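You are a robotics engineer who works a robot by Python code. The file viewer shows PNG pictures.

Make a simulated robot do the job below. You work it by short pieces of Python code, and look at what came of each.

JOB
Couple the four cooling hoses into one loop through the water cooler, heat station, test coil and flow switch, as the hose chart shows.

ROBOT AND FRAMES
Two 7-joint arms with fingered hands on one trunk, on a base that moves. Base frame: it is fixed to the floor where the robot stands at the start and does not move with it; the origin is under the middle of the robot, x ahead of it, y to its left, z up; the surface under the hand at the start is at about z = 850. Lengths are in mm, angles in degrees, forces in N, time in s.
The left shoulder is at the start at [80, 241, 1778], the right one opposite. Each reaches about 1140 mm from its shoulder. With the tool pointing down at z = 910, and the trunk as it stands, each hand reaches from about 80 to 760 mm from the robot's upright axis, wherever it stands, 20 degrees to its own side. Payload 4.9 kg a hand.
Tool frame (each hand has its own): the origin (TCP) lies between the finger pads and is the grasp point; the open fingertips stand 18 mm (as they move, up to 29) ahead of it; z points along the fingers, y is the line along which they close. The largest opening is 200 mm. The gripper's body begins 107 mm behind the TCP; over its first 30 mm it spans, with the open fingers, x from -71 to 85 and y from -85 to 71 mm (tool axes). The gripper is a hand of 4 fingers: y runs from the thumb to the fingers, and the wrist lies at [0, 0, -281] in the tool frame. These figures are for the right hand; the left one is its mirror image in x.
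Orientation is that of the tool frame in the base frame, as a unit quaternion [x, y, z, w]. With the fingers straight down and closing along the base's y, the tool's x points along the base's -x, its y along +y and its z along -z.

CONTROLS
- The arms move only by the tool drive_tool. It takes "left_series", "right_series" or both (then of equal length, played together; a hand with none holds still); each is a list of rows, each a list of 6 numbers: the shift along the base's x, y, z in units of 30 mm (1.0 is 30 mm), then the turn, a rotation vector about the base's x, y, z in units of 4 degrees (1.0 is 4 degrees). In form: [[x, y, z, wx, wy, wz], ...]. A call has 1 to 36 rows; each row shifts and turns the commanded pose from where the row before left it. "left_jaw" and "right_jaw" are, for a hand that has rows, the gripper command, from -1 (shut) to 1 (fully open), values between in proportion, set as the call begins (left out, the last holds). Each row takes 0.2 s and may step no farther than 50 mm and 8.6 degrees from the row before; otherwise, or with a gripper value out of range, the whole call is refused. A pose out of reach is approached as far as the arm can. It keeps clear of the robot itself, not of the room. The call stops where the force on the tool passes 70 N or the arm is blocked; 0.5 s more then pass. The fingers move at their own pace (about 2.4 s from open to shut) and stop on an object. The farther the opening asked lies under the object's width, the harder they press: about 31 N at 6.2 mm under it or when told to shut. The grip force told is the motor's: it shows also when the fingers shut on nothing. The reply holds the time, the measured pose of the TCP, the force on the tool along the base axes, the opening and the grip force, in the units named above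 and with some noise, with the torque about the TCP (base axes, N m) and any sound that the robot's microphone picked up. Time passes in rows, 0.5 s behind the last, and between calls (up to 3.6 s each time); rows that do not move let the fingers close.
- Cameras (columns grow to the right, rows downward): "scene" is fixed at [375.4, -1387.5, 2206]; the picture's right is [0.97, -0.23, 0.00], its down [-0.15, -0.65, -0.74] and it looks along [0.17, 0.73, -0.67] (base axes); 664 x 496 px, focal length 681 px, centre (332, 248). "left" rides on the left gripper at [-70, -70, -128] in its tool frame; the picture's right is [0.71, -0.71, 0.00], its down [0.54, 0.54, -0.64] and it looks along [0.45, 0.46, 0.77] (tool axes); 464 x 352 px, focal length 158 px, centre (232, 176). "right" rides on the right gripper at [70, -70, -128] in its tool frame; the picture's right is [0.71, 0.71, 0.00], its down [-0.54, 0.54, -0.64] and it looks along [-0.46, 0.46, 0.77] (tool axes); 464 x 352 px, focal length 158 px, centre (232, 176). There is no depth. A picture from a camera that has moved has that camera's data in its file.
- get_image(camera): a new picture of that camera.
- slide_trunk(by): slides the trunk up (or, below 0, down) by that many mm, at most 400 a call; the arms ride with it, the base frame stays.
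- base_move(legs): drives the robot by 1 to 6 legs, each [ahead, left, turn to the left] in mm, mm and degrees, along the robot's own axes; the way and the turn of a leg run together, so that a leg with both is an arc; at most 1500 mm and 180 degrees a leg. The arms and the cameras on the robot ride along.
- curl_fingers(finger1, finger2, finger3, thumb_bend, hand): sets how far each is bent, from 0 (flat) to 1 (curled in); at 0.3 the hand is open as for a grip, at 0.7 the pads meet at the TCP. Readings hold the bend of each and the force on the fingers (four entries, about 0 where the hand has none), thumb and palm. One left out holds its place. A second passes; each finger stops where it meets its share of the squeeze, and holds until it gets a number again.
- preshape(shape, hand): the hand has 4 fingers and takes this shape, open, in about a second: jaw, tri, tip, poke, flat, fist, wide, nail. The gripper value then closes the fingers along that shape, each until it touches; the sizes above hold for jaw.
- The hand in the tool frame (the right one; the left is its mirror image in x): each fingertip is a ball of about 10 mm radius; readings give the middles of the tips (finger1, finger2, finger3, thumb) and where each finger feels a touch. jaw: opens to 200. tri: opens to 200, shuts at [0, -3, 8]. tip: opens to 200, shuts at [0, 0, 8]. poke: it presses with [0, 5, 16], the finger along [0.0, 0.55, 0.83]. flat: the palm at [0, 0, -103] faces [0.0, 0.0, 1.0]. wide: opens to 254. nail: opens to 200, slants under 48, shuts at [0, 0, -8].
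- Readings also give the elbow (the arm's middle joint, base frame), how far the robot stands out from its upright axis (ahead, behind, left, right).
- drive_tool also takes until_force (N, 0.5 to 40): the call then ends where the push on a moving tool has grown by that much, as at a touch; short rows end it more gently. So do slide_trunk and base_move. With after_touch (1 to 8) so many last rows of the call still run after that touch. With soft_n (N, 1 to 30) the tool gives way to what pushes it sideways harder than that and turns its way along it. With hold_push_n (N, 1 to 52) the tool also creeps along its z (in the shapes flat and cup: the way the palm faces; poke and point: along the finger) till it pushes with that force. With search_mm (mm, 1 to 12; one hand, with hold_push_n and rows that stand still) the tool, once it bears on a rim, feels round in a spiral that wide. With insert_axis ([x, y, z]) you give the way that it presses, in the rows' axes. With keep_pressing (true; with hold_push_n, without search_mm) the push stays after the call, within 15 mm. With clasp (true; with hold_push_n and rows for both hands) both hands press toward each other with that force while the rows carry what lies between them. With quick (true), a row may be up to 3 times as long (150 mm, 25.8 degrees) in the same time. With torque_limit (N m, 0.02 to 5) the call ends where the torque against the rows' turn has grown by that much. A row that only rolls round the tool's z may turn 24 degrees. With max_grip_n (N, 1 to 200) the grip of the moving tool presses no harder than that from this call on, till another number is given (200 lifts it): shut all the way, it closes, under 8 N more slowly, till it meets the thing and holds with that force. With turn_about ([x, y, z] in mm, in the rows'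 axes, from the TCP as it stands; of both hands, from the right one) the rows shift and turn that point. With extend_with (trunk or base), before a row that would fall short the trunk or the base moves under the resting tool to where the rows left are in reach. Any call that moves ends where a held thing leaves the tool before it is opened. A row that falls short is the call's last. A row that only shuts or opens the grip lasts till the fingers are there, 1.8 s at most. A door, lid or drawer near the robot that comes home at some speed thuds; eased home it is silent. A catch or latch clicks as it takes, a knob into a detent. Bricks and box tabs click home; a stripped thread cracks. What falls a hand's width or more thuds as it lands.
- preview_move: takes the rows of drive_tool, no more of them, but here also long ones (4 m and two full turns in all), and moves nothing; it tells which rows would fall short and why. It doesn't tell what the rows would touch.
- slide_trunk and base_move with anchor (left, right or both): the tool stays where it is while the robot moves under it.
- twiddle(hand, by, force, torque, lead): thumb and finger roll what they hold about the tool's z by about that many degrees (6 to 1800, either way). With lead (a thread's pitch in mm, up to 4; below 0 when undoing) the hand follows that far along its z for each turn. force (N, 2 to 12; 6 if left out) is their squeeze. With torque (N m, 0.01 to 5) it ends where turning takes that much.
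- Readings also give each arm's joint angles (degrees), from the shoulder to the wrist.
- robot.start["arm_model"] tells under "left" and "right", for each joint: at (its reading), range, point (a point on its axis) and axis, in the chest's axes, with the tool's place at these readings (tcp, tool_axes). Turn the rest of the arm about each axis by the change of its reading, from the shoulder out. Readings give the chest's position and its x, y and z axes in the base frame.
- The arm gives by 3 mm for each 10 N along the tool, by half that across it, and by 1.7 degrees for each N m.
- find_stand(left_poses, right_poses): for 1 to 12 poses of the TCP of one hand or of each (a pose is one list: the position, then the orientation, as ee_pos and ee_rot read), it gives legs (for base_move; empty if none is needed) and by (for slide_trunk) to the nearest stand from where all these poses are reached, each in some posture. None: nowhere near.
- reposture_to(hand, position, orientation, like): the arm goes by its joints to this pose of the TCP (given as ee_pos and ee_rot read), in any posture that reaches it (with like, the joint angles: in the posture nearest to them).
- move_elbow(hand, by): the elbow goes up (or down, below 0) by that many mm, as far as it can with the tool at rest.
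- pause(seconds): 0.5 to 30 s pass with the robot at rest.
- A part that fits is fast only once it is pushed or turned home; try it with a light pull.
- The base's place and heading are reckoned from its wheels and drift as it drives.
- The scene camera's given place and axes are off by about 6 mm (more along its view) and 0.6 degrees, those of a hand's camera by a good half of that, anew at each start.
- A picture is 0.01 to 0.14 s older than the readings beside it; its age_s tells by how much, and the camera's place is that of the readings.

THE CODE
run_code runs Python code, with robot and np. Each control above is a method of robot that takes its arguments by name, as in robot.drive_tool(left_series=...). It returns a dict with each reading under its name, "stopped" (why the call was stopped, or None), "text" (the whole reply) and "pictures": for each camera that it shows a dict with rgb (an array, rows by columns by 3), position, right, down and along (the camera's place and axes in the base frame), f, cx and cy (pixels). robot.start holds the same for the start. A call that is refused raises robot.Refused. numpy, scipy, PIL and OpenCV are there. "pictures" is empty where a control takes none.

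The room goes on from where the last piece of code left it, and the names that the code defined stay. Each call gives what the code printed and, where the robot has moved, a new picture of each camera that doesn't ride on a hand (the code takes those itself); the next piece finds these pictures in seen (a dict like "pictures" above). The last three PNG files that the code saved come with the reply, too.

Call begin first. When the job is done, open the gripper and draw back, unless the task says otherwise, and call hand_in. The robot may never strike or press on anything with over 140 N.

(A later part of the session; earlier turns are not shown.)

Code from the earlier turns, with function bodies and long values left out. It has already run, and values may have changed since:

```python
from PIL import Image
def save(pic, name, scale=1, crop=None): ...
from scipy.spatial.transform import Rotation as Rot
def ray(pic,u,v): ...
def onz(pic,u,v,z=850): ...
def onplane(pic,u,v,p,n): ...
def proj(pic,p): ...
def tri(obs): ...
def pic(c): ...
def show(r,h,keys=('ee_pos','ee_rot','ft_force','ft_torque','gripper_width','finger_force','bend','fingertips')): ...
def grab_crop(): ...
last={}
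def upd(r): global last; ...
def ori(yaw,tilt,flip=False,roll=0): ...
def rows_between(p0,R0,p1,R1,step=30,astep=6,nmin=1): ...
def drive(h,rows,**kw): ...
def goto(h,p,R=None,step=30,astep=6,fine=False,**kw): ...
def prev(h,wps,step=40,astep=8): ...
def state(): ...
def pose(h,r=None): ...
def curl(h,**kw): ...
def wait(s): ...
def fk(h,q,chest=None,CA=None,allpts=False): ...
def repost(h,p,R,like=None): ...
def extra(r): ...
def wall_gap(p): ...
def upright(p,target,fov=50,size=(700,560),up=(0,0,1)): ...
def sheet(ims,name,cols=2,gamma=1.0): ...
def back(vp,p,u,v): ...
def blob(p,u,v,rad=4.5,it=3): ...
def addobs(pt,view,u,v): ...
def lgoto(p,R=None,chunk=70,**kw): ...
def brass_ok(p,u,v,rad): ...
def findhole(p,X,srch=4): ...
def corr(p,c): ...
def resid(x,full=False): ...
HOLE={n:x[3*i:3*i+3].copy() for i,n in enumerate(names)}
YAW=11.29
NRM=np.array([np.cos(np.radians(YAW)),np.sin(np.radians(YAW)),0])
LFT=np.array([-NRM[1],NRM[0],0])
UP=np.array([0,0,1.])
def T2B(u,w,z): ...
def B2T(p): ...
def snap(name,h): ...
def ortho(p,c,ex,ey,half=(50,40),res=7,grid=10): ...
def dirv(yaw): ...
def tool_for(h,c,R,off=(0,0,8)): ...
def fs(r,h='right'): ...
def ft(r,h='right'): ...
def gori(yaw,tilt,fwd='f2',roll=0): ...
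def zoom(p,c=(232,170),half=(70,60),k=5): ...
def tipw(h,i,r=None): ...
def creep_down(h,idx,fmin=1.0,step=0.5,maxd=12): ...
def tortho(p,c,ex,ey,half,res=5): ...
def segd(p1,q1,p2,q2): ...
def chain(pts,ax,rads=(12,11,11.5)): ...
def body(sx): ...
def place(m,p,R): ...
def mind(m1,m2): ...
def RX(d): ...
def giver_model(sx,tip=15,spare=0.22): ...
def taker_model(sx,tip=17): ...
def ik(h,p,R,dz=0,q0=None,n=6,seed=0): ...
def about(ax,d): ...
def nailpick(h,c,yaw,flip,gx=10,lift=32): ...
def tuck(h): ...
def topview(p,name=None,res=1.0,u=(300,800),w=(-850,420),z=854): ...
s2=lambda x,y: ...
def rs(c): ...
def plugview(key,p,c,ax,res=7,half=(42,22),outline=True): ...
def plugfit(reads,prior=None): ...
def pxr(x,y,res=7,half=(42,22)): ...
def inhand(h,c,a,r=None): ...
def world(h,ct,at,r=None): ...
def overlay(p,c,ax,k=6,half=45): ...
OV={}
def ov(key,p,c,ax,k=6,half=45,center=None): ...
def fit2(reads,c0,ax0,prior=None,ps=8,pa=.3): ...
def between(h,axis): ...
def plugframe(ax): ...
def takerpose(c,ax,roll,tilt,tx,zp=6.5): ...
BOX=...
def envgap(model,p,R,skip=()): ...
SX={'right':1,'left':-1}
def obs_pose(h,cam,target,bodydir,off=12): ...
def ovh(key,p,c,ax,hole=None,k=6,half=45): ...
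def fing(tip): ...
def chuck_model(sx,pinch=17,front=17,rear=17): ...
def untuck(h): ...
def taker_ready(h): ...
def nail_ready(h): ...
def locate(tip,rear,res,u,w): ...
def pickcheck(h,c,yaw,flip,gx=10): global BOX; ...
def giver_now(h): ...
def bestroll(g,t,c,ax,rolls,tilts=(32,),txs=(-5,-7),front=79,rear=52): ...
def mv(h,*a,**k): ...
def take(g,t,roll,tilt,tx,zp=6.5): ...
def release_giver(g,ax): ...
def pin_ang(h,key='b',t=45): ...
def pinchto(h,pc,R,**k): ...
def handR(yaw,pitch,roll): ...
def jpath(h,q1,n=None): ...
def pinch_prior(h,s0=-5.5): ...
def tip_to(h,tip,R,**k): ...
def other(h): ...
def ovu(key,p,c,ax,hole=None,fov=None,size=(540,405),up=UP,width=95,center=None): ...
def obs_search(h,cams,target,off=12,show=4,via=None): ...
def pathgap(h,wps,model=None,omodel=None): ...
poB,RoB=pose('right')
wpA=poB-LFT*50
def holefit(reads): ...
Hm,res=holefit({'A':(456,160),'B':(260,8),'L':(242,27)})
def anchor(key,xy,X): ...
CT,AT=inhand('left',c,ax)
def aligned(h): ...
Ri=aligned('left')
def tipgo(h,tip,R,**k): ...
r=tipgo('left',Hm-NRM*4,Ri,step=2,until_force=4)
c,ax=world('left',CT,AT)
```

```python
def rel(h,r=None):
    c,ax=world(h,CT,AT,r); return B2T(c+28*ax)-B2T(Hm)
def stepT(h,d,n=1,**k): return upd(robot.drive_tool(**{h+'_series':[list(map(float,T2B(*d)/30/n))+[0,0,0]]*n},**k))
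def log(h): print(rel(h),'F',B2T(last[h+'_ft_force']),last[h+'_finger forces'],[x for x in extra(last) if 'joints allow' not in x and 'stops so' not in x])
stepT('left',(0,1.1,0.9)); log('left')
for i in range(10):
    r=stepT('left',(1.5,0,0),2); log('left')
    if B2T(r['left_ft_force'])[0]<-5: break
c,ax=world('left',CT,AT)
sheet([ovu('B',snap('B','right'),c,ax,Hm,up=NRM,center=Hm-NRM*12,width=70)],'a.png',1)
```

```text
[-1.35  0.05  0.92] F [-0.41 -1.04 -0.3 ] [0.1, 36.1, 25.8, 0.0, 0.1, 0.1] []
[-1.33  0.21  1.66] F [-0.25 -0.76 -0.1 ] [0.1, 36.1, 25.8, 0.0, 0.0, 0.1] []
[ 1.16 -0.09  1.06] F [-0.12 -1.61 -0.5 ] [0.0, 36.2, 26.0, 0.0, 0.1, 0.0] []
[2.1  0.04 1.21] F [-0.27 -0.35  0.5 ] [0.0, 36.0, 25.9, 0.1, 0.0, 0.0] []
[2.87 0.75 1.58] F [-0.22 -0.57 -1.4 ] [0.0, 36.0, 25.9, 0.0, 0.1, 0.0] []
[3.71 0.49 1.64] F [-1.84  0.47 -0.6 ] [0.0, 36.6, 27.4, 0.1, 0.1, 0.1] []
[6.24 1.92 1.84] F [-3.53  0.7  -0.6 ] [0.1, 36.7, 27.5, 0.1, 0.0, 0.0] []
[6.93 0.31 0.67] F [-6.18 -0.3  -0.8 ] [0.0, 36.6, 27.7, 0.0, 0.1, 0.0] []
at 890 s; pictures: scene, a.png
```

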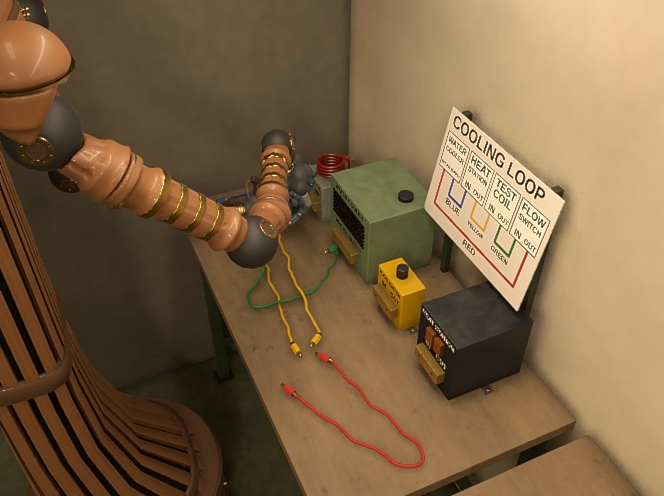

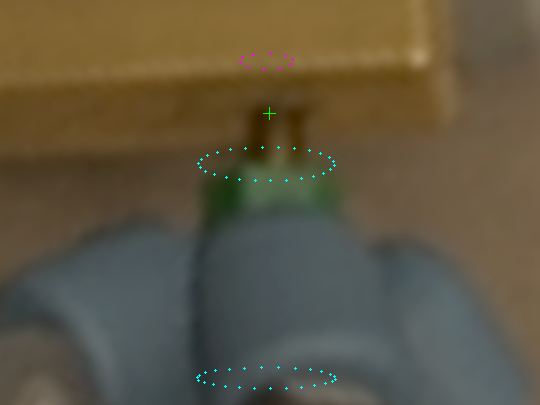

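```python
for i in range(12):
    r=stepT('left',(1.5,0,0),2); log('left')
    if B2T(r['left_ft_force'])[0]<-25 or 'click' in r['text']: break
c,ax=world('left',CT,AT)
sheet([ovu('B',snap('B','right'),c,ax,Hm,up=NRM,center=Hm-NRM*12,width=70)],'a.png',1); ft(last,'left')
```

```text
[7.95 0.82 1.07] F [-4.63  0.31  0.8 ] [0.0, 36.5, 27.8, 0.0, 0.0, 0.1] []
[9.15 0.68 1.97] F [-4.55 -0.32  0.5 ] [0.0, 36.3, 27.9, 0.1, 0.0, 0.1] []
[ 9.72 -0.55  0.77] F [-5.67 -0.3   0.6 ] [0.0, 36.5, 28.1, 0.0, 0.0, 0.0] []
[11.45  1.02  1.02] F [-7.69 -0.2   1.  ] [0.0, 36.9, 28.3, 0.0, 0.0, 0.0] []
[11.86  1.04  0.92] F [-11.87   0.33   0.9 ] [0.0, 37.1, 28.4, 0.0, 0.0, 0.1] []
[11.59  1.22  0.43] F [-14.1    0.37   2.5 ] [0.0, 37.3, 28.5, 0.1, 0.0, 0.1] []
[13.75  0.79  0.33] F [-12.61   0.17   2.2 ] [0.0, 37.3, 28.6, 0.1, 0.0, 0.0] []
[15.14  1.12  0.33] F [-12.08   0.78   2.  ] [0.1, 37.6, 28.5, 0.0, 0.0, 0.1] ['heard: snap']
[17.75  0.97  1.61] F [-15.2   -0.53   2.1 ] [0.1, 37.7, 28.8, 0.1, 0.0, 0.0] []
[18.01  0.72  1.76] F [-16.49   2.17   2.  ] [0.1, 38.9, 29.0, 0.1, 0.1, 0.0] []
[18.22  0.82  1.58] F [-21.73   0.97   3.8 ] [0.0, 39.3, 29.4, 0.0, 0.0, 0.0] []
[17.14  0.02  0.28] F [-25.71  -0.07   4.4 ] [0.1, 41.1, 30.5, 0.0, 0.0, 0.1] []
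  bend [0.72, 0.68, 0.69, 0.7] tips [[-5.4, 4.1, 2.6], [-3.4, 16.6, 7.6], [13.6, -8.3, 6.0], [0.0, -5.6, 6.9]] F [0.1, 41.1, 30.5, 0.0, 0.0, 0.1] ft [-25.2, -5.1, 4.4] z 920.6
at 898 s; pictures: scene, a.png
```

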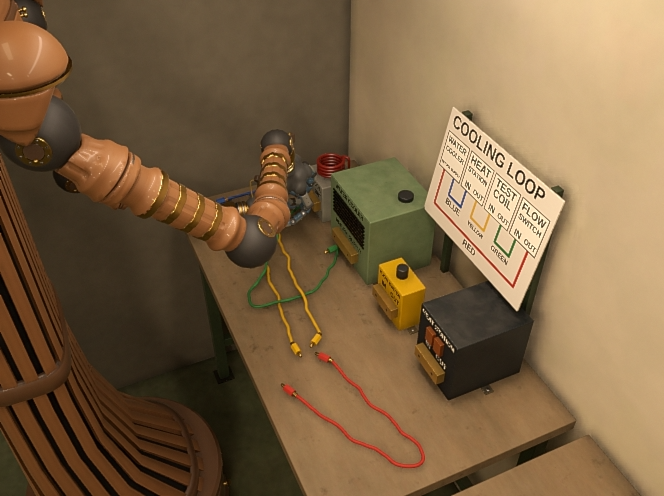

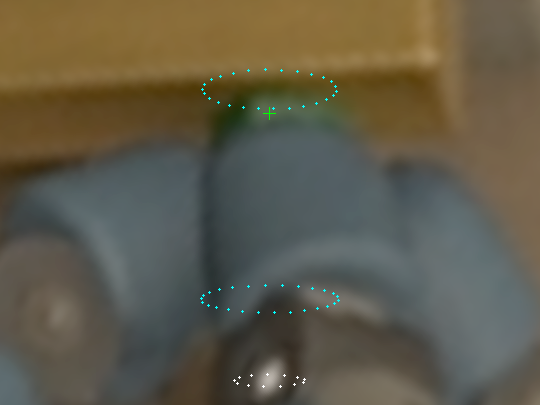

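```python
def pulltest(h,f=6):
    for i in range(16):
        F=B2T(last[h+'_ft_force'])[0]
        r=stepT(h,(-2.0 if F<-8 else -1.0,0,0),2); log(h)
        if B2T(r[h+'_ft_force'])[0]>f or rel(h)[0]<8: break
    ok=rel(h)[0]>=8 and B2T(last[h+'_ft_force'])[0]>f
    return ok
print(pulltest('left'))
c,ax=world('left',CT,AT)
sheet([ovu('B',snap('B','right'),c,ax,Hm,up=NRM,center=Hm-NRM*12,width=70)],'a.png',1)
```

```text
[17.04  0.04  0.28] F [-23.1    0.23   3.8 ] [0.1, 40.9, 30.3, 0.1, 0.1, 0.1] []
[16.82 -0.03  0.43] F [-16.71   0.58   3.  ] [0.0, 40.2, 29.9, 0.1, 0.1, 0.0] []
[17.23  0.9   2.07] F [-10.34   0.33   1.6 ] [0.0, 39.6, 29.4, 0.1, 0.0, 0.1] []
[16.91  0.97  2.13] F [-2.08  0.31  0.6 ] [0.1, 39.0, 28.7, 0.1, 0.0, 0.0] []
[16.69  0.83  2.18] F [ 1.86  1.16 -1.  ] [0.0, 38.5, 28.2, 0.0, 0.1, 0.0] []
[16.95 -0.44  1.58] F [ 5.    1.55 -1.1 ] [0.0, 37.6, 27.4, 0.0, 0.0, 0.0] []
[16.83 -0.7   1.54] F [ 6.41  1.98 -2.7 ] [0.1, 37.3, 27.2, 0.1, 0.0, 0.0] []
True
at 901 s; pictures: scene, a.png
```

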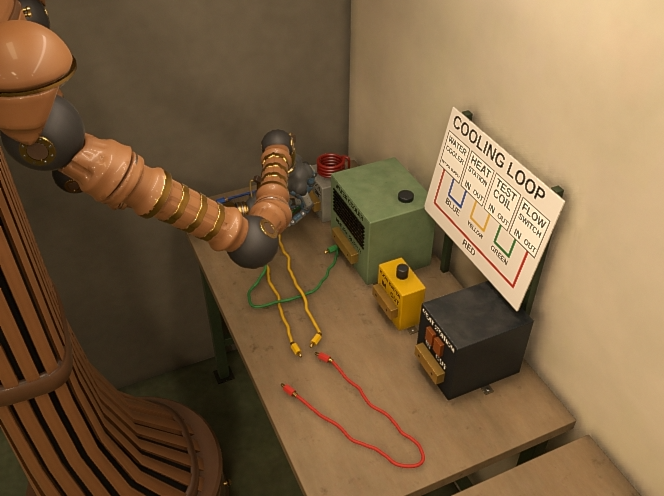

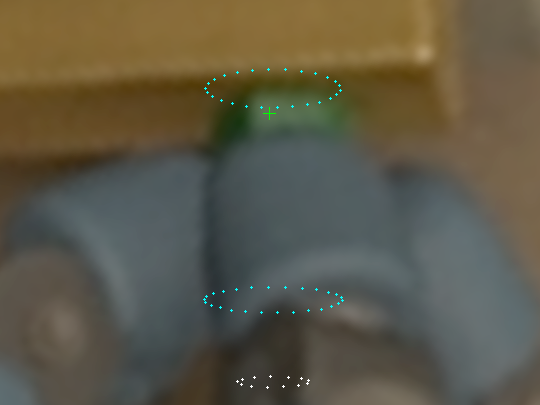

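```python
stepT('left',(1.8,0,0),2); log('left')
r=drive('left',[[0]*6]*5,left_jaw=-0.55); ft(r,'left')
goto('right',poB+UP*40-LFT*150,RoB); goto('right',T2B(560,-380,1100),ori(80,0,True))
r=stepT('left',(-45,0,3),9,until_force=4); log('left'); print(r['stopped'])
r=stepT('left',(-60,10,25),10,until_force=4); log('left'); print(r['stopped'],r['left_joint angles'])
save(snap('b','left'),'a.png',1.5)
```

```text
[16.93 -0.72  1.54] F [ 6.35  1.69 -2.7 ] [0.0, 37.7, 27.1, 0.0, 0.0, 0.0] []
  bend [0.61, 0.61, 0.61, 0.61] tips [[-31.5, 0.0, 8.5], [0.5, 33.5, 8.9], [33.3, 0.1, 7.4], [-0.2, -32.3, 8.1]] F [0.0, 0.1, 0.0, 0.1, 0.0, 0.1] ft [-0.7, -0.1, 0.2] z 921.9
  goto err [ 3.84 -1.99  0.5 ] 0.3 ["right joints allow a turn about the tool's z of: [120.0, -260.0]", 'stops so far: 1']
[-30.34  -0.53   3.92] F [ 1.84 -0.47 -0.4 ] [0.0, 0.1, 0.1, 0.0, 0.1, 0.1] []
None
[-90.14   9.2   28.16] F [ 3.29 -0.35 -1.6 ] [0.1, 0.1, 0.1, 0.0, 0.0, 0.0] []
None [-48.0, -23.7, 32.2, 82.0, 29.0, 24.6, 121.4]
at 915 s; pictures: scene, a.png
```

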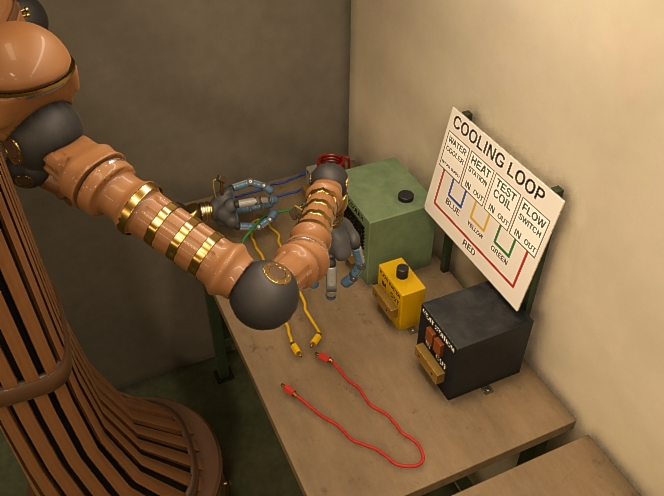

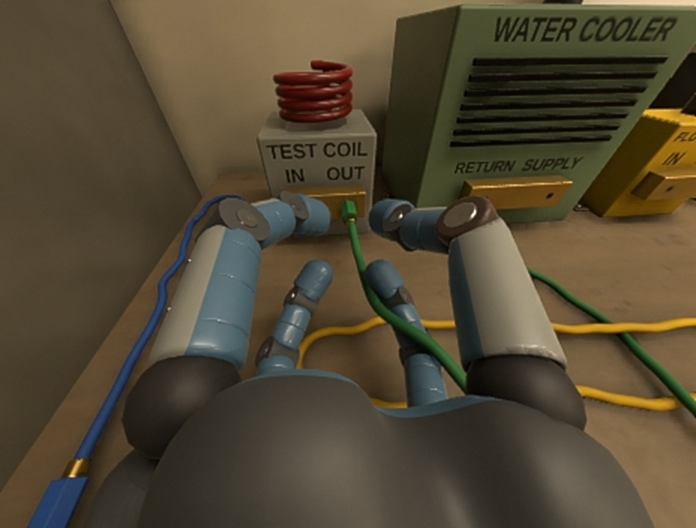

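```python
p,Rl=pose('left'); pc=p+Rl.apply([0,0,8])
R3=handR(YAW,-10,-50)
r=pinchto('left',pc+UP*25+NRM*15,R3,step=6,astep=4,until_force=5); log('left')
r=pinchto('left',pc+UP*130+NRM*0,handR(YAW,-20,-50),step=10,astep=4,until_force=5); log('left'); print(r['left_joint angles'])
goto('right',T2B(520,-560,1100),ori(60,0,True))
topview(snap('s','scene'),'b.png',1.0)
```

```text
[-74.92  16.35  57.1 ] F [ 0.02 -1.94 -1.5 ] [0.0, 0.1, 0.1, 0.1, 0.0, 0.0] []
STOPPED stopped in row 6 (left hand): the force on the tool changed by as much as was asked; the commanded pose now lies on the row's line, as far along as the tool got
  goto err [  2.72  -0.36 -11.74] 1.6 ["left joints allow a turn about the tool's z of: [340.0, -130.0]", 'stops so far: 1', "stopped in row 6 (left hand): the force on the tool changed by as much as was asked; the commanded pose now lies on the row's line, as far along as the tool got"]
[-80.04  15.17  96.09] F [ 3.33 -1.69 -3.8 ] [0.1, 0.0, 0.1, 0.0, 0.0, 0.1] ["stopped in row 6 (left hand): the force on the tool changed by as much as was asked; the commanded pose now lies on the row's line, as far along as the tool got"]
[-11.5, -22.0, 11.6, 102.2, 0.4, -3.9, 54.5]
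at 928 s; pictures: scene, b.png
```

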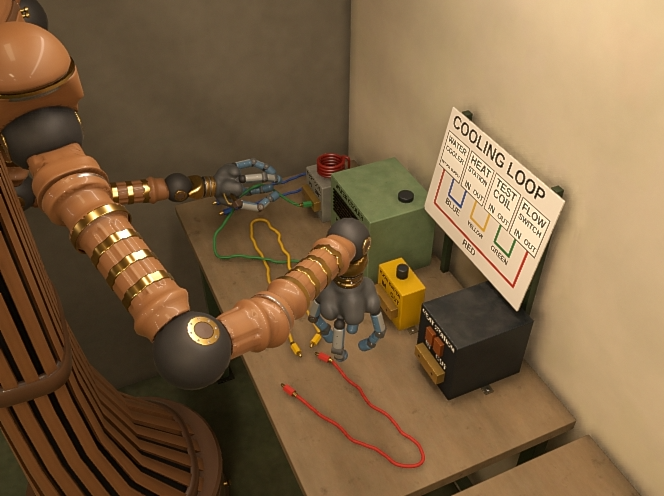

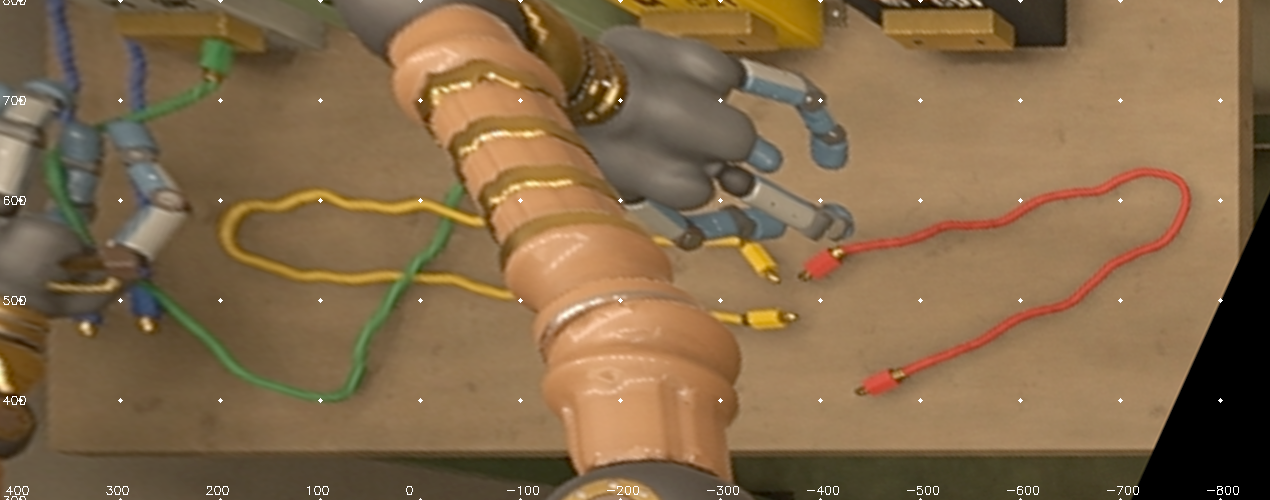

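```python
r=stepT('left',(10,-10,-30),6,until_force=5); log('left')
b=snap('b','left'); s=snap('s','scene')
sheet([np.array(Image.fromarray(b['rgb']).resize((696,528),Image.LANCZOS)),np.array(Image.fromarray(s['rgb']).crop((190,150,340,264)).resize((695,528),Image.LANCZOS))],'a.png',2,0.8)
```

```text
[-71.66   7.1   65.82] F [-2.77 -0.06 -0.5 ] [0.1, 0.0, 0.0, 0.0, 0.0, 0.1] []
at 930 s; pictures: scene, a.png
```

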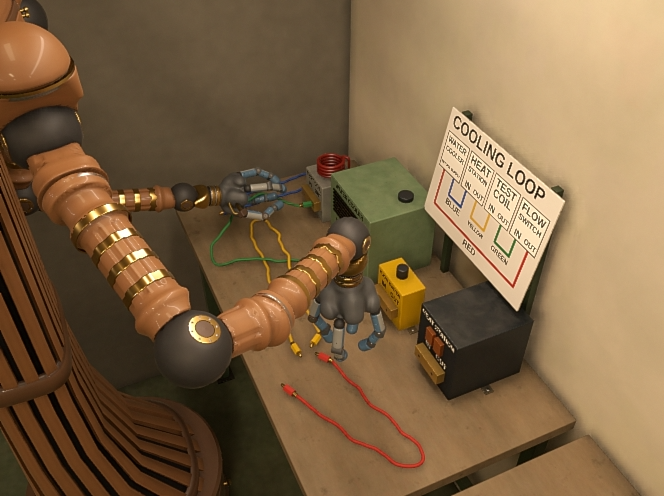

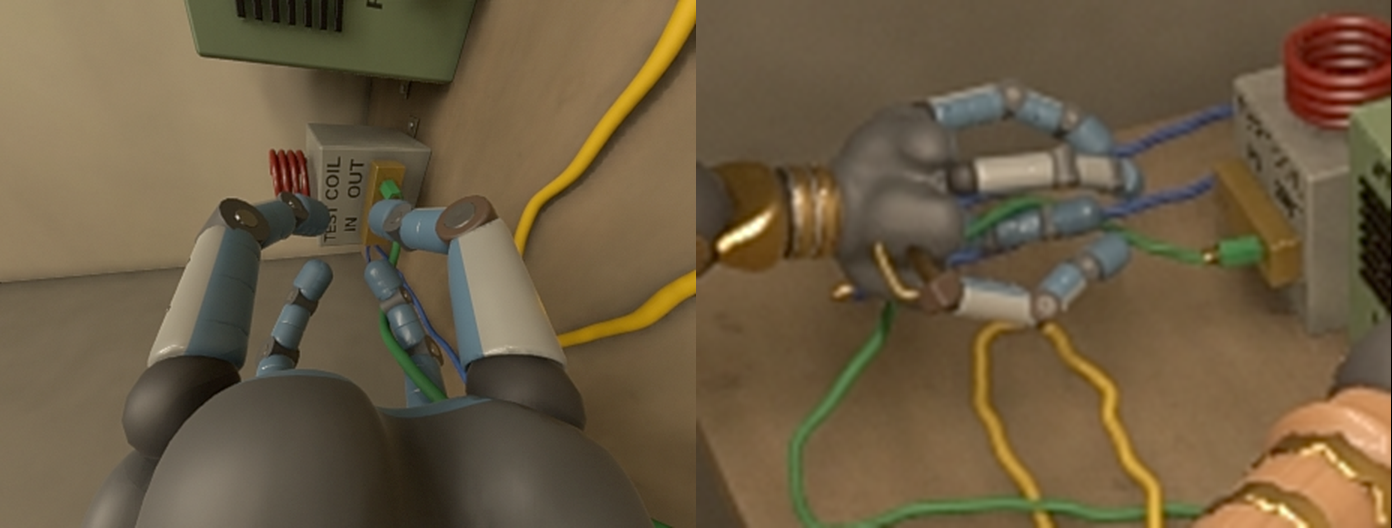

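```python
p,Rl=pose('left'); pc=p+Rl.apply([0,0,8]); print(B2T(pc))
R3=handR(YAW,-70,-50); tg=T2B(610,135,945)
print(envgap(chuck_model(-1,98,35,35),tg-R3.apply([0,0,8]),R3))
r=pinchto('left',tg,R3,step=8,astep=3,until_force=6); log('left')
curl('left',finger3=0.35); wait(1); log('left')
r=stepT('left',(0,0,70),10,until_force=4); log('left')
b=snap('b','left'); s=snap('s','scene')
sheet([np.array(Image.fromarray(b['rgb']).resize((580,440),Image.LANCZOS)),np.array(Image.fromarray(s['rgb']).crop((190,150,340,264)).resize((580,440),Image.LANCZOS))],'a.png',2,0.8)
```

```text
[624.63 137.58 983.54]
(58.8, 2, 11)
[-107.57    4.85    2.63] F [ 0.2  -0.04 -1.4 ] [0.1, 0.0, 0.1, 0.0, 0.0, 0.0] []
[-107.64    4.43    2.35] F [ 0.04  0.71 -1.3 ] [0.0, 0.0, 0.1, 0.0, 0.0, 0.0] []
[-106.46    4.19   72.95] F [ 0.16 -1.26 -0.7 ] [0.0, 0.0, 0.0, 0.1, 0.1, 0.0] []
at 942 s; pictures: scene, a.png
```

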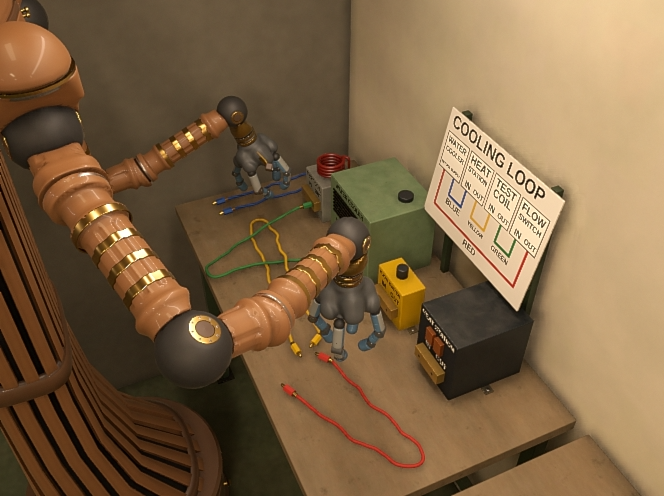

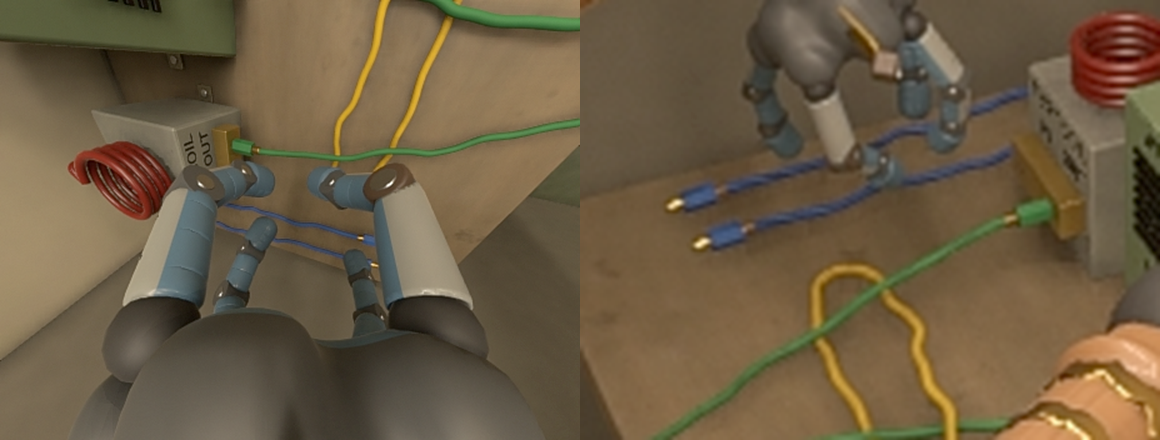

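```python
curl('left',finger1=0.68,finger2=0.68,finger3=0.68,thumb_bend=0.68); wait(1.5)
r=pinchto('left',T2B(600,-30,1000),handR(YAW,-70,-50)); wait(.5); print(r['left_joint angles'])
topview(snap('b','left'),'a.png',1.6,u=(380,780),w=(-330,120))
```

```text
[-20.7, 2.2, 3.5, 107.2, -6.0, -89.6, 66.6]
at 947 s; pictures: scene, a.png
```

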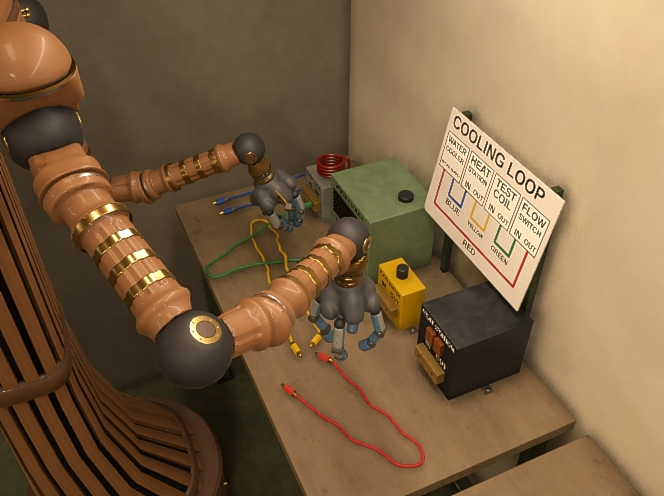

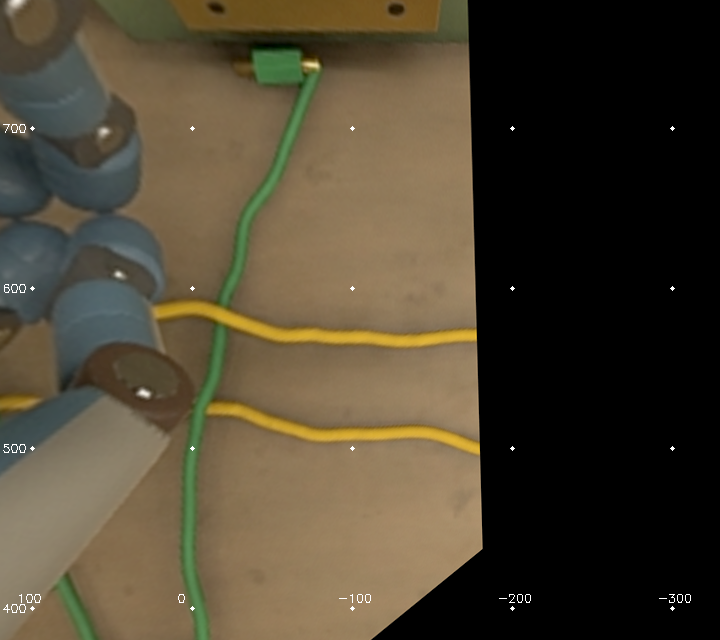

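```python
def quiet(h,p,R,**k):
    """move, going on after the false 'left the tool' stop of empty fingers"""
    for i in range(4):
        p0,R0=pose(h); r=upd(robot.drive_tool(**{h+'_series':rows_between(p0,R0,p,R,k.get('step',8),4)[:36]},**({'until_force':k['until_force']} if 'until_force' in k else {})))
        if r['stopped'] and 'left the tool' not in r['stopped']: print(r['stopped'][:90],B2T(r[h+'_ee_pos']),r[h+'_ft_force']); break
        if not r['stopped'] and np.linalg.norm(np.array(r[h+'_ee_pos'])-p)<6: break
    return r
def rake(h,pts,R):
    at=lambda u,w,z:T2B(u,w,z)-R.apply([0,0,8])
    mv(h,at(*pts[0],900),R); goto(h,at(*pts[0],880),R)
    r=quiet(h,at(*pts[0],855),R,step=2,until_force=2); z=(pose(h)[0]+R.apply([0,0,8]))[2]+1.0; print('z',z)
    for q in pts[1:]:
        r=quiet(h,at(*q,z),R,step=7,until_force=8)
        if r['stopped'] and 'left the tool' not in r['stopped']: break
    return z
Rk=handR(YAW,-70,-45)
goto('right',T2B(520,-620,1100))
z=rake('left',[(665,15),(650,-110),(632,-215)],Rk)
b=snap('b','left'); topview(b,'a.png',1.4,u=(330,780),w=(-450,120))
```

```text
stopped in row 10 (left hand): the force on the tool changed by as much as was asked; the  [662.51  15.29 873.4 ] [0.5, -0.2, 0.8]
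z 866.8824590337127
at 964 s; pictures: scene, a.png
```

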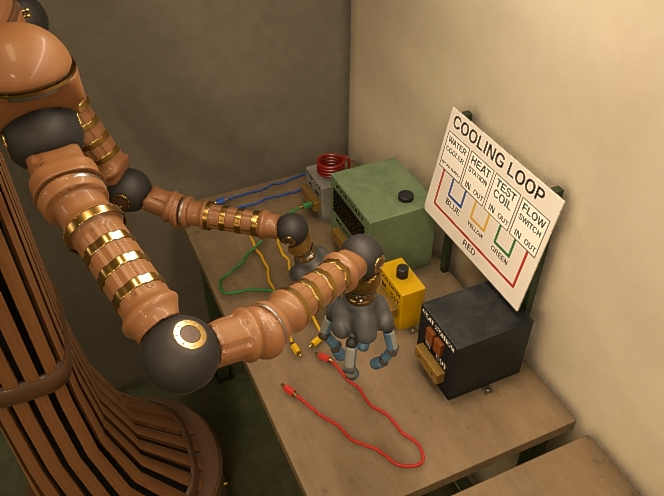

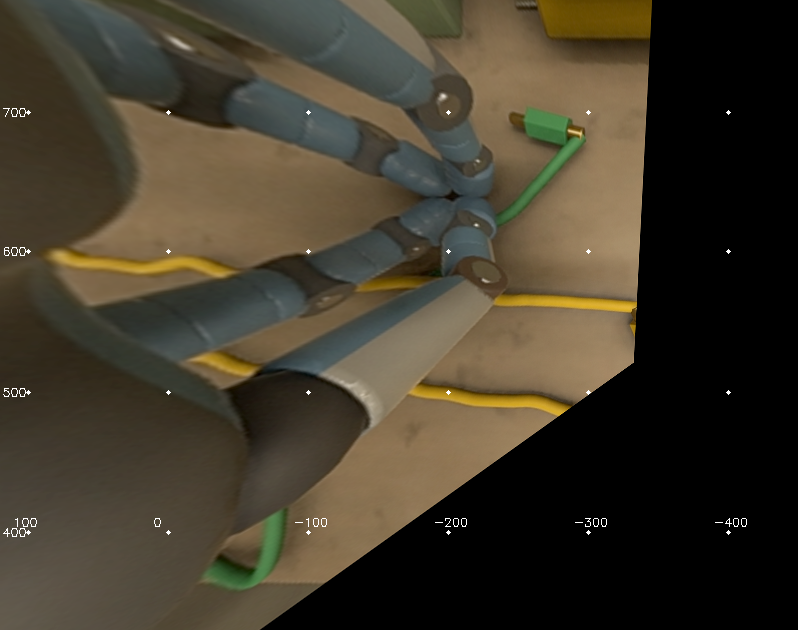

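```python
at=lambda u,w,z:T2B(u,w,z)-Rk.apply([0,0,8])
goto('right',T2B(480,-640,1150))
quiet('left',at(612,-265,z),Rk,step=6,until_force=8); quiet('left',at(610,-300,z),Rk,step=6,until_force=8)
quiet('left',at(615,-295,z+25),Rk,step=6); quiet('left',at(600,-260,970),Rk,step=20); wait(1)
b=snap('b','left'); topview(b,'a.png',1.4,u=(330,780),w=(-520,50),z=857.4)
```

```text
at 974 s; pictures: scene, a.png
```

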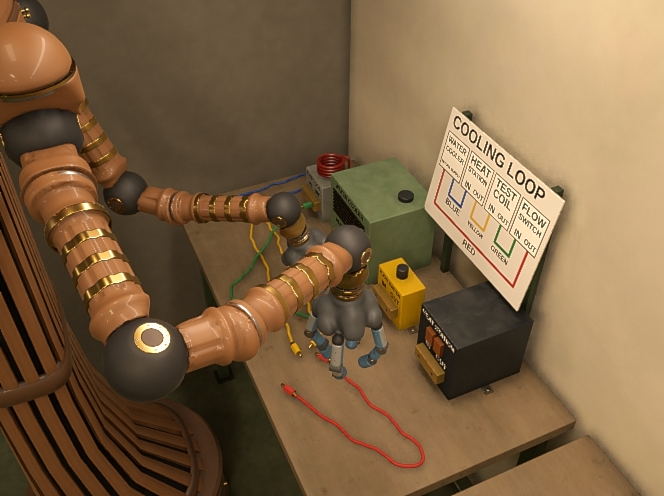

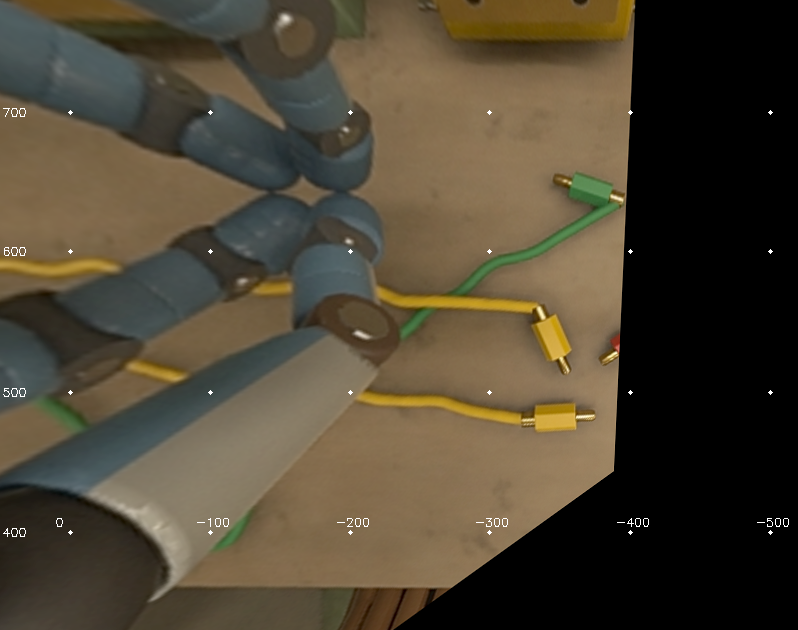

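```python
lgoto(T2B(500,40,1060),gori(20,35)); print(last['left_joint angles'])
taker_ready('left')
goto('right',T2B(520,-430,1050),ori(86,0,True)); nail_ready('right')
r=goto('right',T2B(630,-385,925),ori(86,0,True)); wait(.5); print(r['right_joint angles'],B2T(r['right_elbow']))
topview(snap('t','right'),'a.png',4,u=(580,700),w=(-430,-290),z=857.4)
```

```text
[-25.2, -18.9, 5.2, 129.4, -15.2, -79.3, 28.5]
  bend [0.63, 0.42, 0.63, 0.53] tips [[-26.3, 0.4, 7.8], [0.8, 81.2, 7.7], [27.2, -0.2, 8.4], [-0.8, -52.1, 8.6]] F [0.0, 0.0, 0.0, 0.0, 0.0, 0.0] ft [-0.9, -0.2, 0.5] z 1060.4
  bend [0.0, 0.7, 0.0, 0.59] f2 [0.2, 24.6, -8.8] th [0.3, -24.7, -8.4] F [0.0, 0.1, 0.0, 0.0, 0.0, 0.1] w 30.1 ft [0.9, -0.5, -0.5] z 1050.0
[48.1, 58.2, -109.2, 81.7, 58.8, -68.9, 59.6] [ 329.32 -623.95 1374.2 ]
at 996 s; pictures: scene, a.png
```

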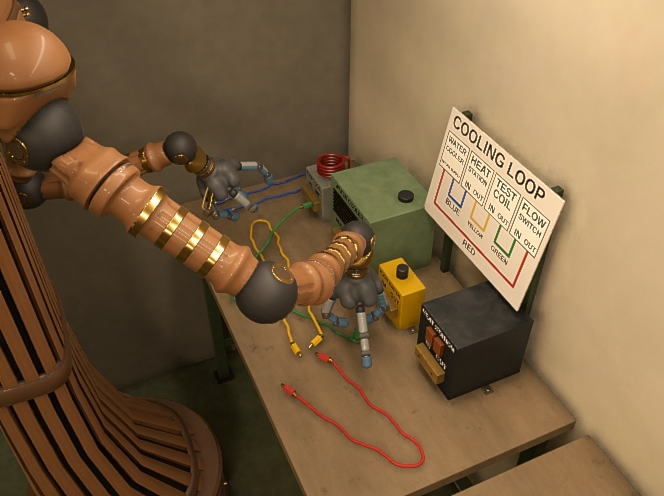

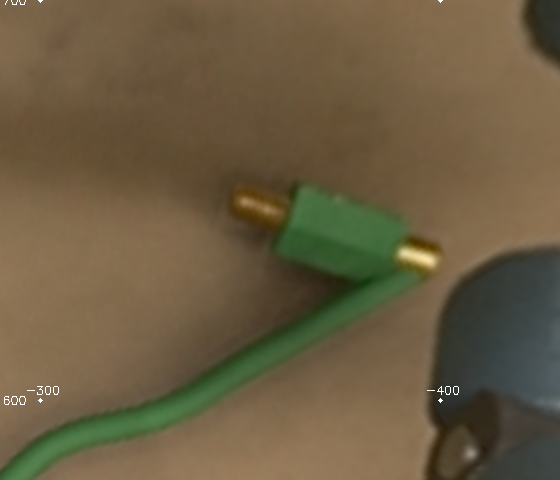

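```python
c,yaw=locate((231,199),(440,259),4,(580,700),(-430,-290))
pickcheck('right',c,yaw,True); R=ori(yaw,0,True)
a_=dirv(yaw); l_=dirv(yaw+90); P2=lambda s,l,z:np.r_[(c+a_*s+l_*l)[:2],z]
goto('right',P2(48,-3,890),R); goto('right',P2(48,-3,868),R,fine=True)
r=quiet('right',P2(48,-3,848),R,step=1,until_force=2.5); z=r['right_ee_pos'][2]; print(z)
r=quiet('right',P2(10,-3,z+1.5),R,step=3,until_force=5); ft(r); wait(.5)
cc,ax=c,a_
sheet([ov('R',snap('a','right'),cc,ax)],'a.png',1)
```

```text
plug [ 642.27 -375.56  857.4 ] yaw 85.3 len 54.4
gap (3.3, 0, 5) (0.0, 40.0, array([ 41.,  38., -83.,  66.,  39., -75.,  44.]), array([ 287., -526., 1270.]))
STOPPED stopped in row 1 (right hand): the force on the tool passed its limit at 89 N (the readings are from after the stop); the commanded pose is now the measured one
  goto err [ 1.39  2.16 11.6 ] 7.7 ["right joints allow a turn about the tool's z of: [130.0, -250.0]", 'stops so far: 2, the hardest at 89 N', 'stopped in row 1 (right hand): the force on the tool passed its limit at 89 N (the readings are from after the stop); the commanded pose is now the measured one']
stopped in row 2 (right hand): the force on the tool changed by as much as was asked; the  [ 659.69 -326.26  879.5 ] [-4.1, 0.8, 2.5]
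879.5
  bend [0.0, 0.7, 0.0, 0.59] tips [[145.4, 0.3, -12.8], [-0.3, 22.9, -8.2], [-145.8, 0.2, -14.2], [-1.0, -23.4, -7.6]] F [0.1, 4.5, 0.0, 0.0, 0.0, 0.0] ft [-4.5, -1.1, 0.3] z 880.6
at 1003 s; hardest force stop 89 N; pictures: scene, a.png
```

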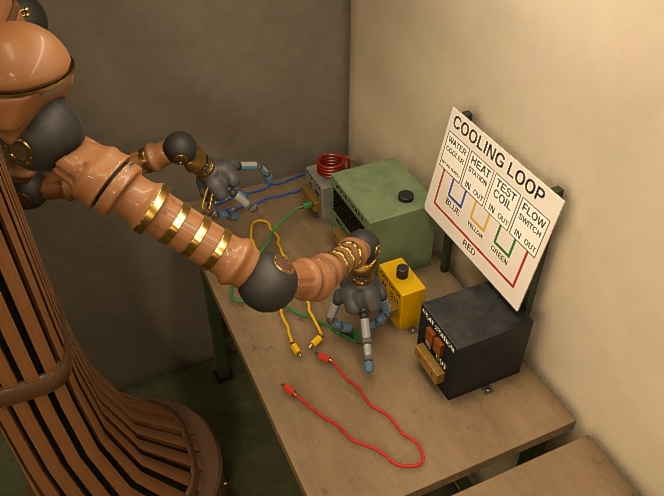

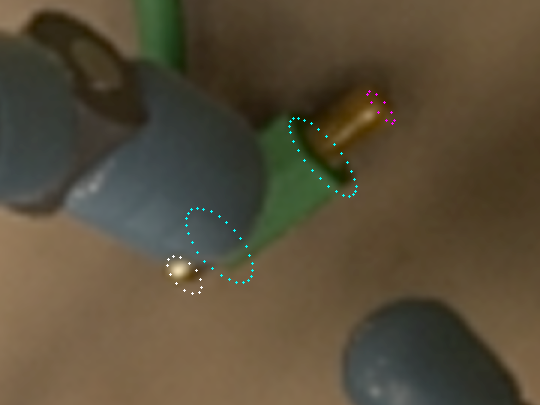

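```python
r=stepT('right',(-20,0,4),4); r=stepT('right',(-30,0,90),6); ft(r)
def model_now(h):
    t=np.array(last[h+'_fingertips']); rr=(12,11,11); m=[]
    for i,axx in ((0 if h=='right' else 2,(1,0)),(2 if h=='right' else 0,(-1,0)),(1,(0,1)),(3,(0,-1))):
        a=t[i][0]*axx[0]+t[i][1]*axx[1]; z=t[i][2]
        if a>112: f=np.clip((a-122)/23,-.4,1); pts=[(57,-114),(97+5*f,-58-4*f),(113+15*f,-22-10*f),(a,z)]
        elif z<-2 and a>3 and i in(1,3): o=a-15; pts=[(57,-114),(68+o*.6,-44),(41+o*.9,-14),(a,z)]
        elif a<3: pts=[(57,-114),(38,-45),(6,-22),(a,z)]
        else: pts=fing(a)
        m+=chain(pts,axx,rr)
    return m+body(SX[h])
_goto=goto
def devgap(m,p,R):
    global BOX
    B=BOX; BOX=B[:-1]; g=envgap(m,p,R); BOX=B; return g
def goto(h,p,R=None,margin=4,**kw):
    p=np.array(p,float); p0,R0=pose(h); R=R0 if R is None else R; m=model_now(h); w=(R*R0.inv()).as_rotvec(); g0=devgap(m,p0,R0)[0]
    for s in np.linspace(0.2,1,5):
        pp=p0+(p-p0)*s; RR=Rot.from_rotvec(w*s)*R0; g=devgap(m,pp,RR)
        if g[0]<min(margin,g0-.5): raise RuntimeError(f'too near a device: {g} at {B2T(pp)}')
        if 'until_force' not in kw and envgap(m,pp,RR)[0]<min(3,envgap(m,p0,R0)[0]-.5): raise RuntimeError(f'too near the table at {B2T(pp)}')
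    return _goto(h,p,R,**kw)
_quiet=quiet
def quiet(h,p,R,margin=4,**k):
    m=model_now(h); g=devgap(m,np.array(p,float),R)
    if g[0]<min(margin,devgap(m,*pose(h))[0]-.5): raise RuntimeError(f'too near a device: {g}')
    return _quiet(h,p,R,**k)
goto('right',T2B(540,-390,1000),gori(YAW,0))
curl('right',finger1=0.66,finger3=0.66,thumb_bend=0.66,finger2=0.3); wait(3); ft(last)
Rf=gori(YAW,-12); goto('right',T2B(640,-350,930)-Rf.apply([0,110,8]),Rf); wait(.5); print(last['right_joint angles'])
s=snap('s','scene'); a=snap('t','right')
print([ (k,np.round(np.array(findhole(a,HOLE[k]) or (0,0))-proj(a,HOLE[k]),1)) for k in ('flowIN','flowOUT')])
topview(a,'a.png',2.5,u=(560,800),w=(-480,-240),z=857.4)
```

```text
bend [0.0, 0.7, 0.0, 0.59] tips [[145.4, 0.3, -12.8], [-0.2, 23.4, -7.7], [-145.8, 0.2, -14.2], [-1.0, -23.4, -7.6]] F [0.0, 0.1, 0.0, 0.0, 0.0, 0.0] ft [-0.4, 0.1, -0.2] z 974.4
  bend [0.66, 0.3, 0.66, 0.66] tips [[19.9, -0.3, 9.4], [-0.3, 109.8, 8.3], [-20.3, -0.1, 8.0], [0.4, -20.3, 8.1]] F [0.0, 0.1, 0.0, 0.1, 0.1, 0.0] ft [-0.3, -0.1, 0.1] z 1000.5
  goto err [ 2.75  0.77 -1.  ] 0.6 ["right joints allow a turn about the tool's z of: [150.0, -220.0]", 'stops so far: 2, the hardest at 89 N']
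[48.8, 61.2, -112.4, 91.3, 68.2, -78.7, 50.3]
[('flowIN', array([-349.6, -224.2])), ('flowOUT', array([-311.8, -238.3]))]
at 1014 s; pictures: scene, a.png
```

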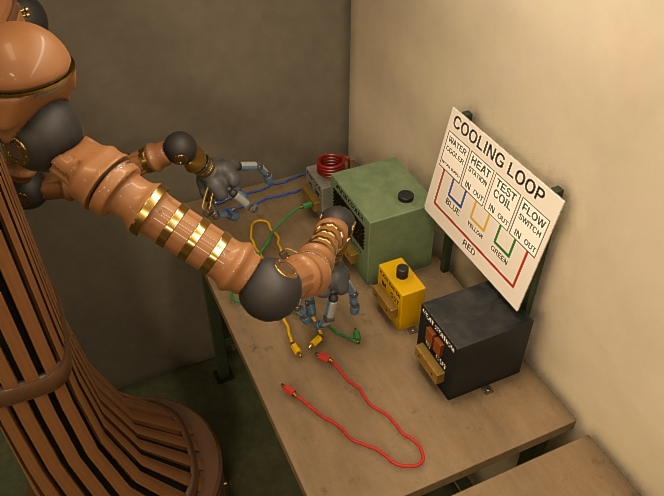

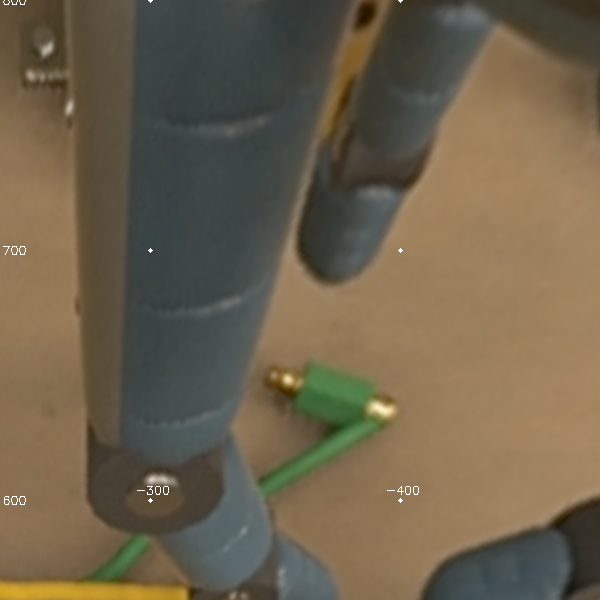

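```python
def frake(h,pts,R,tipT=(0,110,8),step=5):
    at=lambda u,w,z:T2B(u,w,z)-R.apply(tipT)
    mv(h,at(*pts[0],900),R); goto(h,at(*pts[0],878),R,fine=True,until_force=4)
    r=quiet(h,at(*pts[0],852),R,step=2,until_force=2); z=(pose(h)[0]+R.apply(tipT))[2]+1.2; print('z',z,r[h+'_finger forces'])
    if z>867: print('landed on something'); return None
    for q in pts[1:]:
        r=quiet(h,at(*q,z),R,step=step,until_force=7)
        if r['stopped'] and 'left the tool' not in r['stopped']: break
    return z
J=np.array([636,-398.])
pts=[J+r_*np.array([np.cos(np.radians(a_)),np.sin(np.radians(a_))]) for a_,r_ in ((99,46),(85,42),(60,37),(35,35),(10,34),(-15,34),(-40,34),(-58,34))]
z=frake('right',pts,Rf)
p,_=pose('right'); quiet('right',p+NRM*4+UP*12,Rf); goto('right',T2B(650,-480,940)-Rf.apply([0,110,8]),Rf); wait(.5)
topview(snap('t','right'),'a.png',2.0,u=(500,740),w=(-560,-240),z=857.4)
```

```text
stopped in row 12 (right hand): the force on the tool changed by as much as was asked; the [ 523.44 -353.93  889.9 ] [-0.2, -0.5, 1.4]
z 860.404533204176 [0.0, 0.7, 0.0, 0.1, 0.0, 0.0]
at 1030 s; pictures: scene, a.png
```

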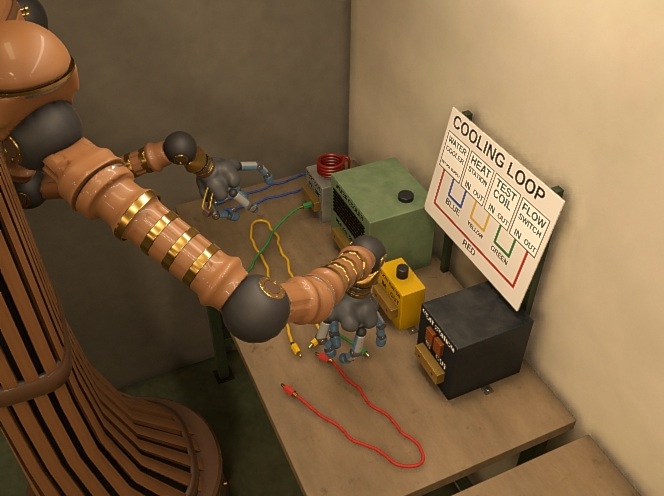

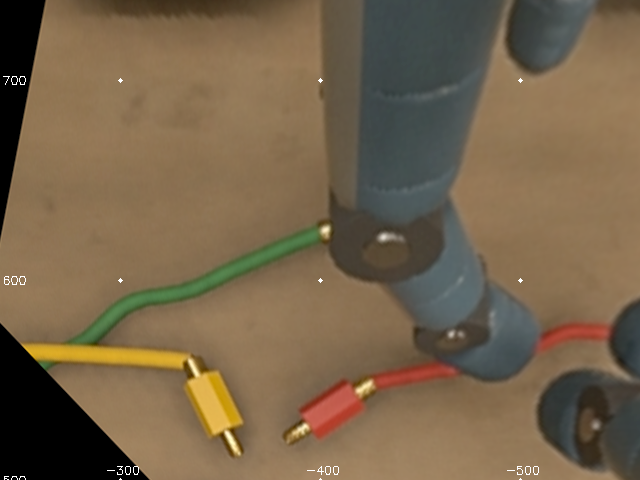

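```python
import inspect, types
names=[k for k,v in globals().items() if isinstance(v,types.FunctionType)]
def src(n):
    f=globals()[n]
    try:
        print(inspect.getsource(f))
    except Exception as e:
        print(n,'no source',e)
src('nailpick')
```

```text
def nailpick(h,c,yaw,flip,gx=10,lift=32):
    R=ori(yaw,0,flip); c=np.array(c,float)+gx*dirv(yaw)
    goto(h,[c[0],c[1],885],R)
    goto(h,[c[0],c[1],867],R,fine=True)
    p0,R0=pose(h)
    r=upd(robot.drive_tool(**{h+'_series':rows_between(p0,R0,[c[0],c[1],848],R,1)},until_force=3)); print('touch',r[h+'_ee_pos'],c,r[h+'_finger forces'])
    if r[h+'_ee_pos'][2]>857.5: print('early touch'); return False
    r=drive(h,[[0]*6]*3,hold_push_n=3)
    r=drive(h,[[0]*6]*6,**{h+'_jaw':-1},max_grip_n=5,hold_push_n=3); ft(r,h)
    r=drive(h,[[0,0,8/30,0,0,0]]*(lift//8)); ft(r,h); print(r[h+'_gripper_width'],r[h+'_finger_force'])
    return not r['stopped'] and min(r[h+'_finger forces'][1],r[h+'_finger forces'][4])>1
at 1030 s; pictures: none, as the robot has not moved
```

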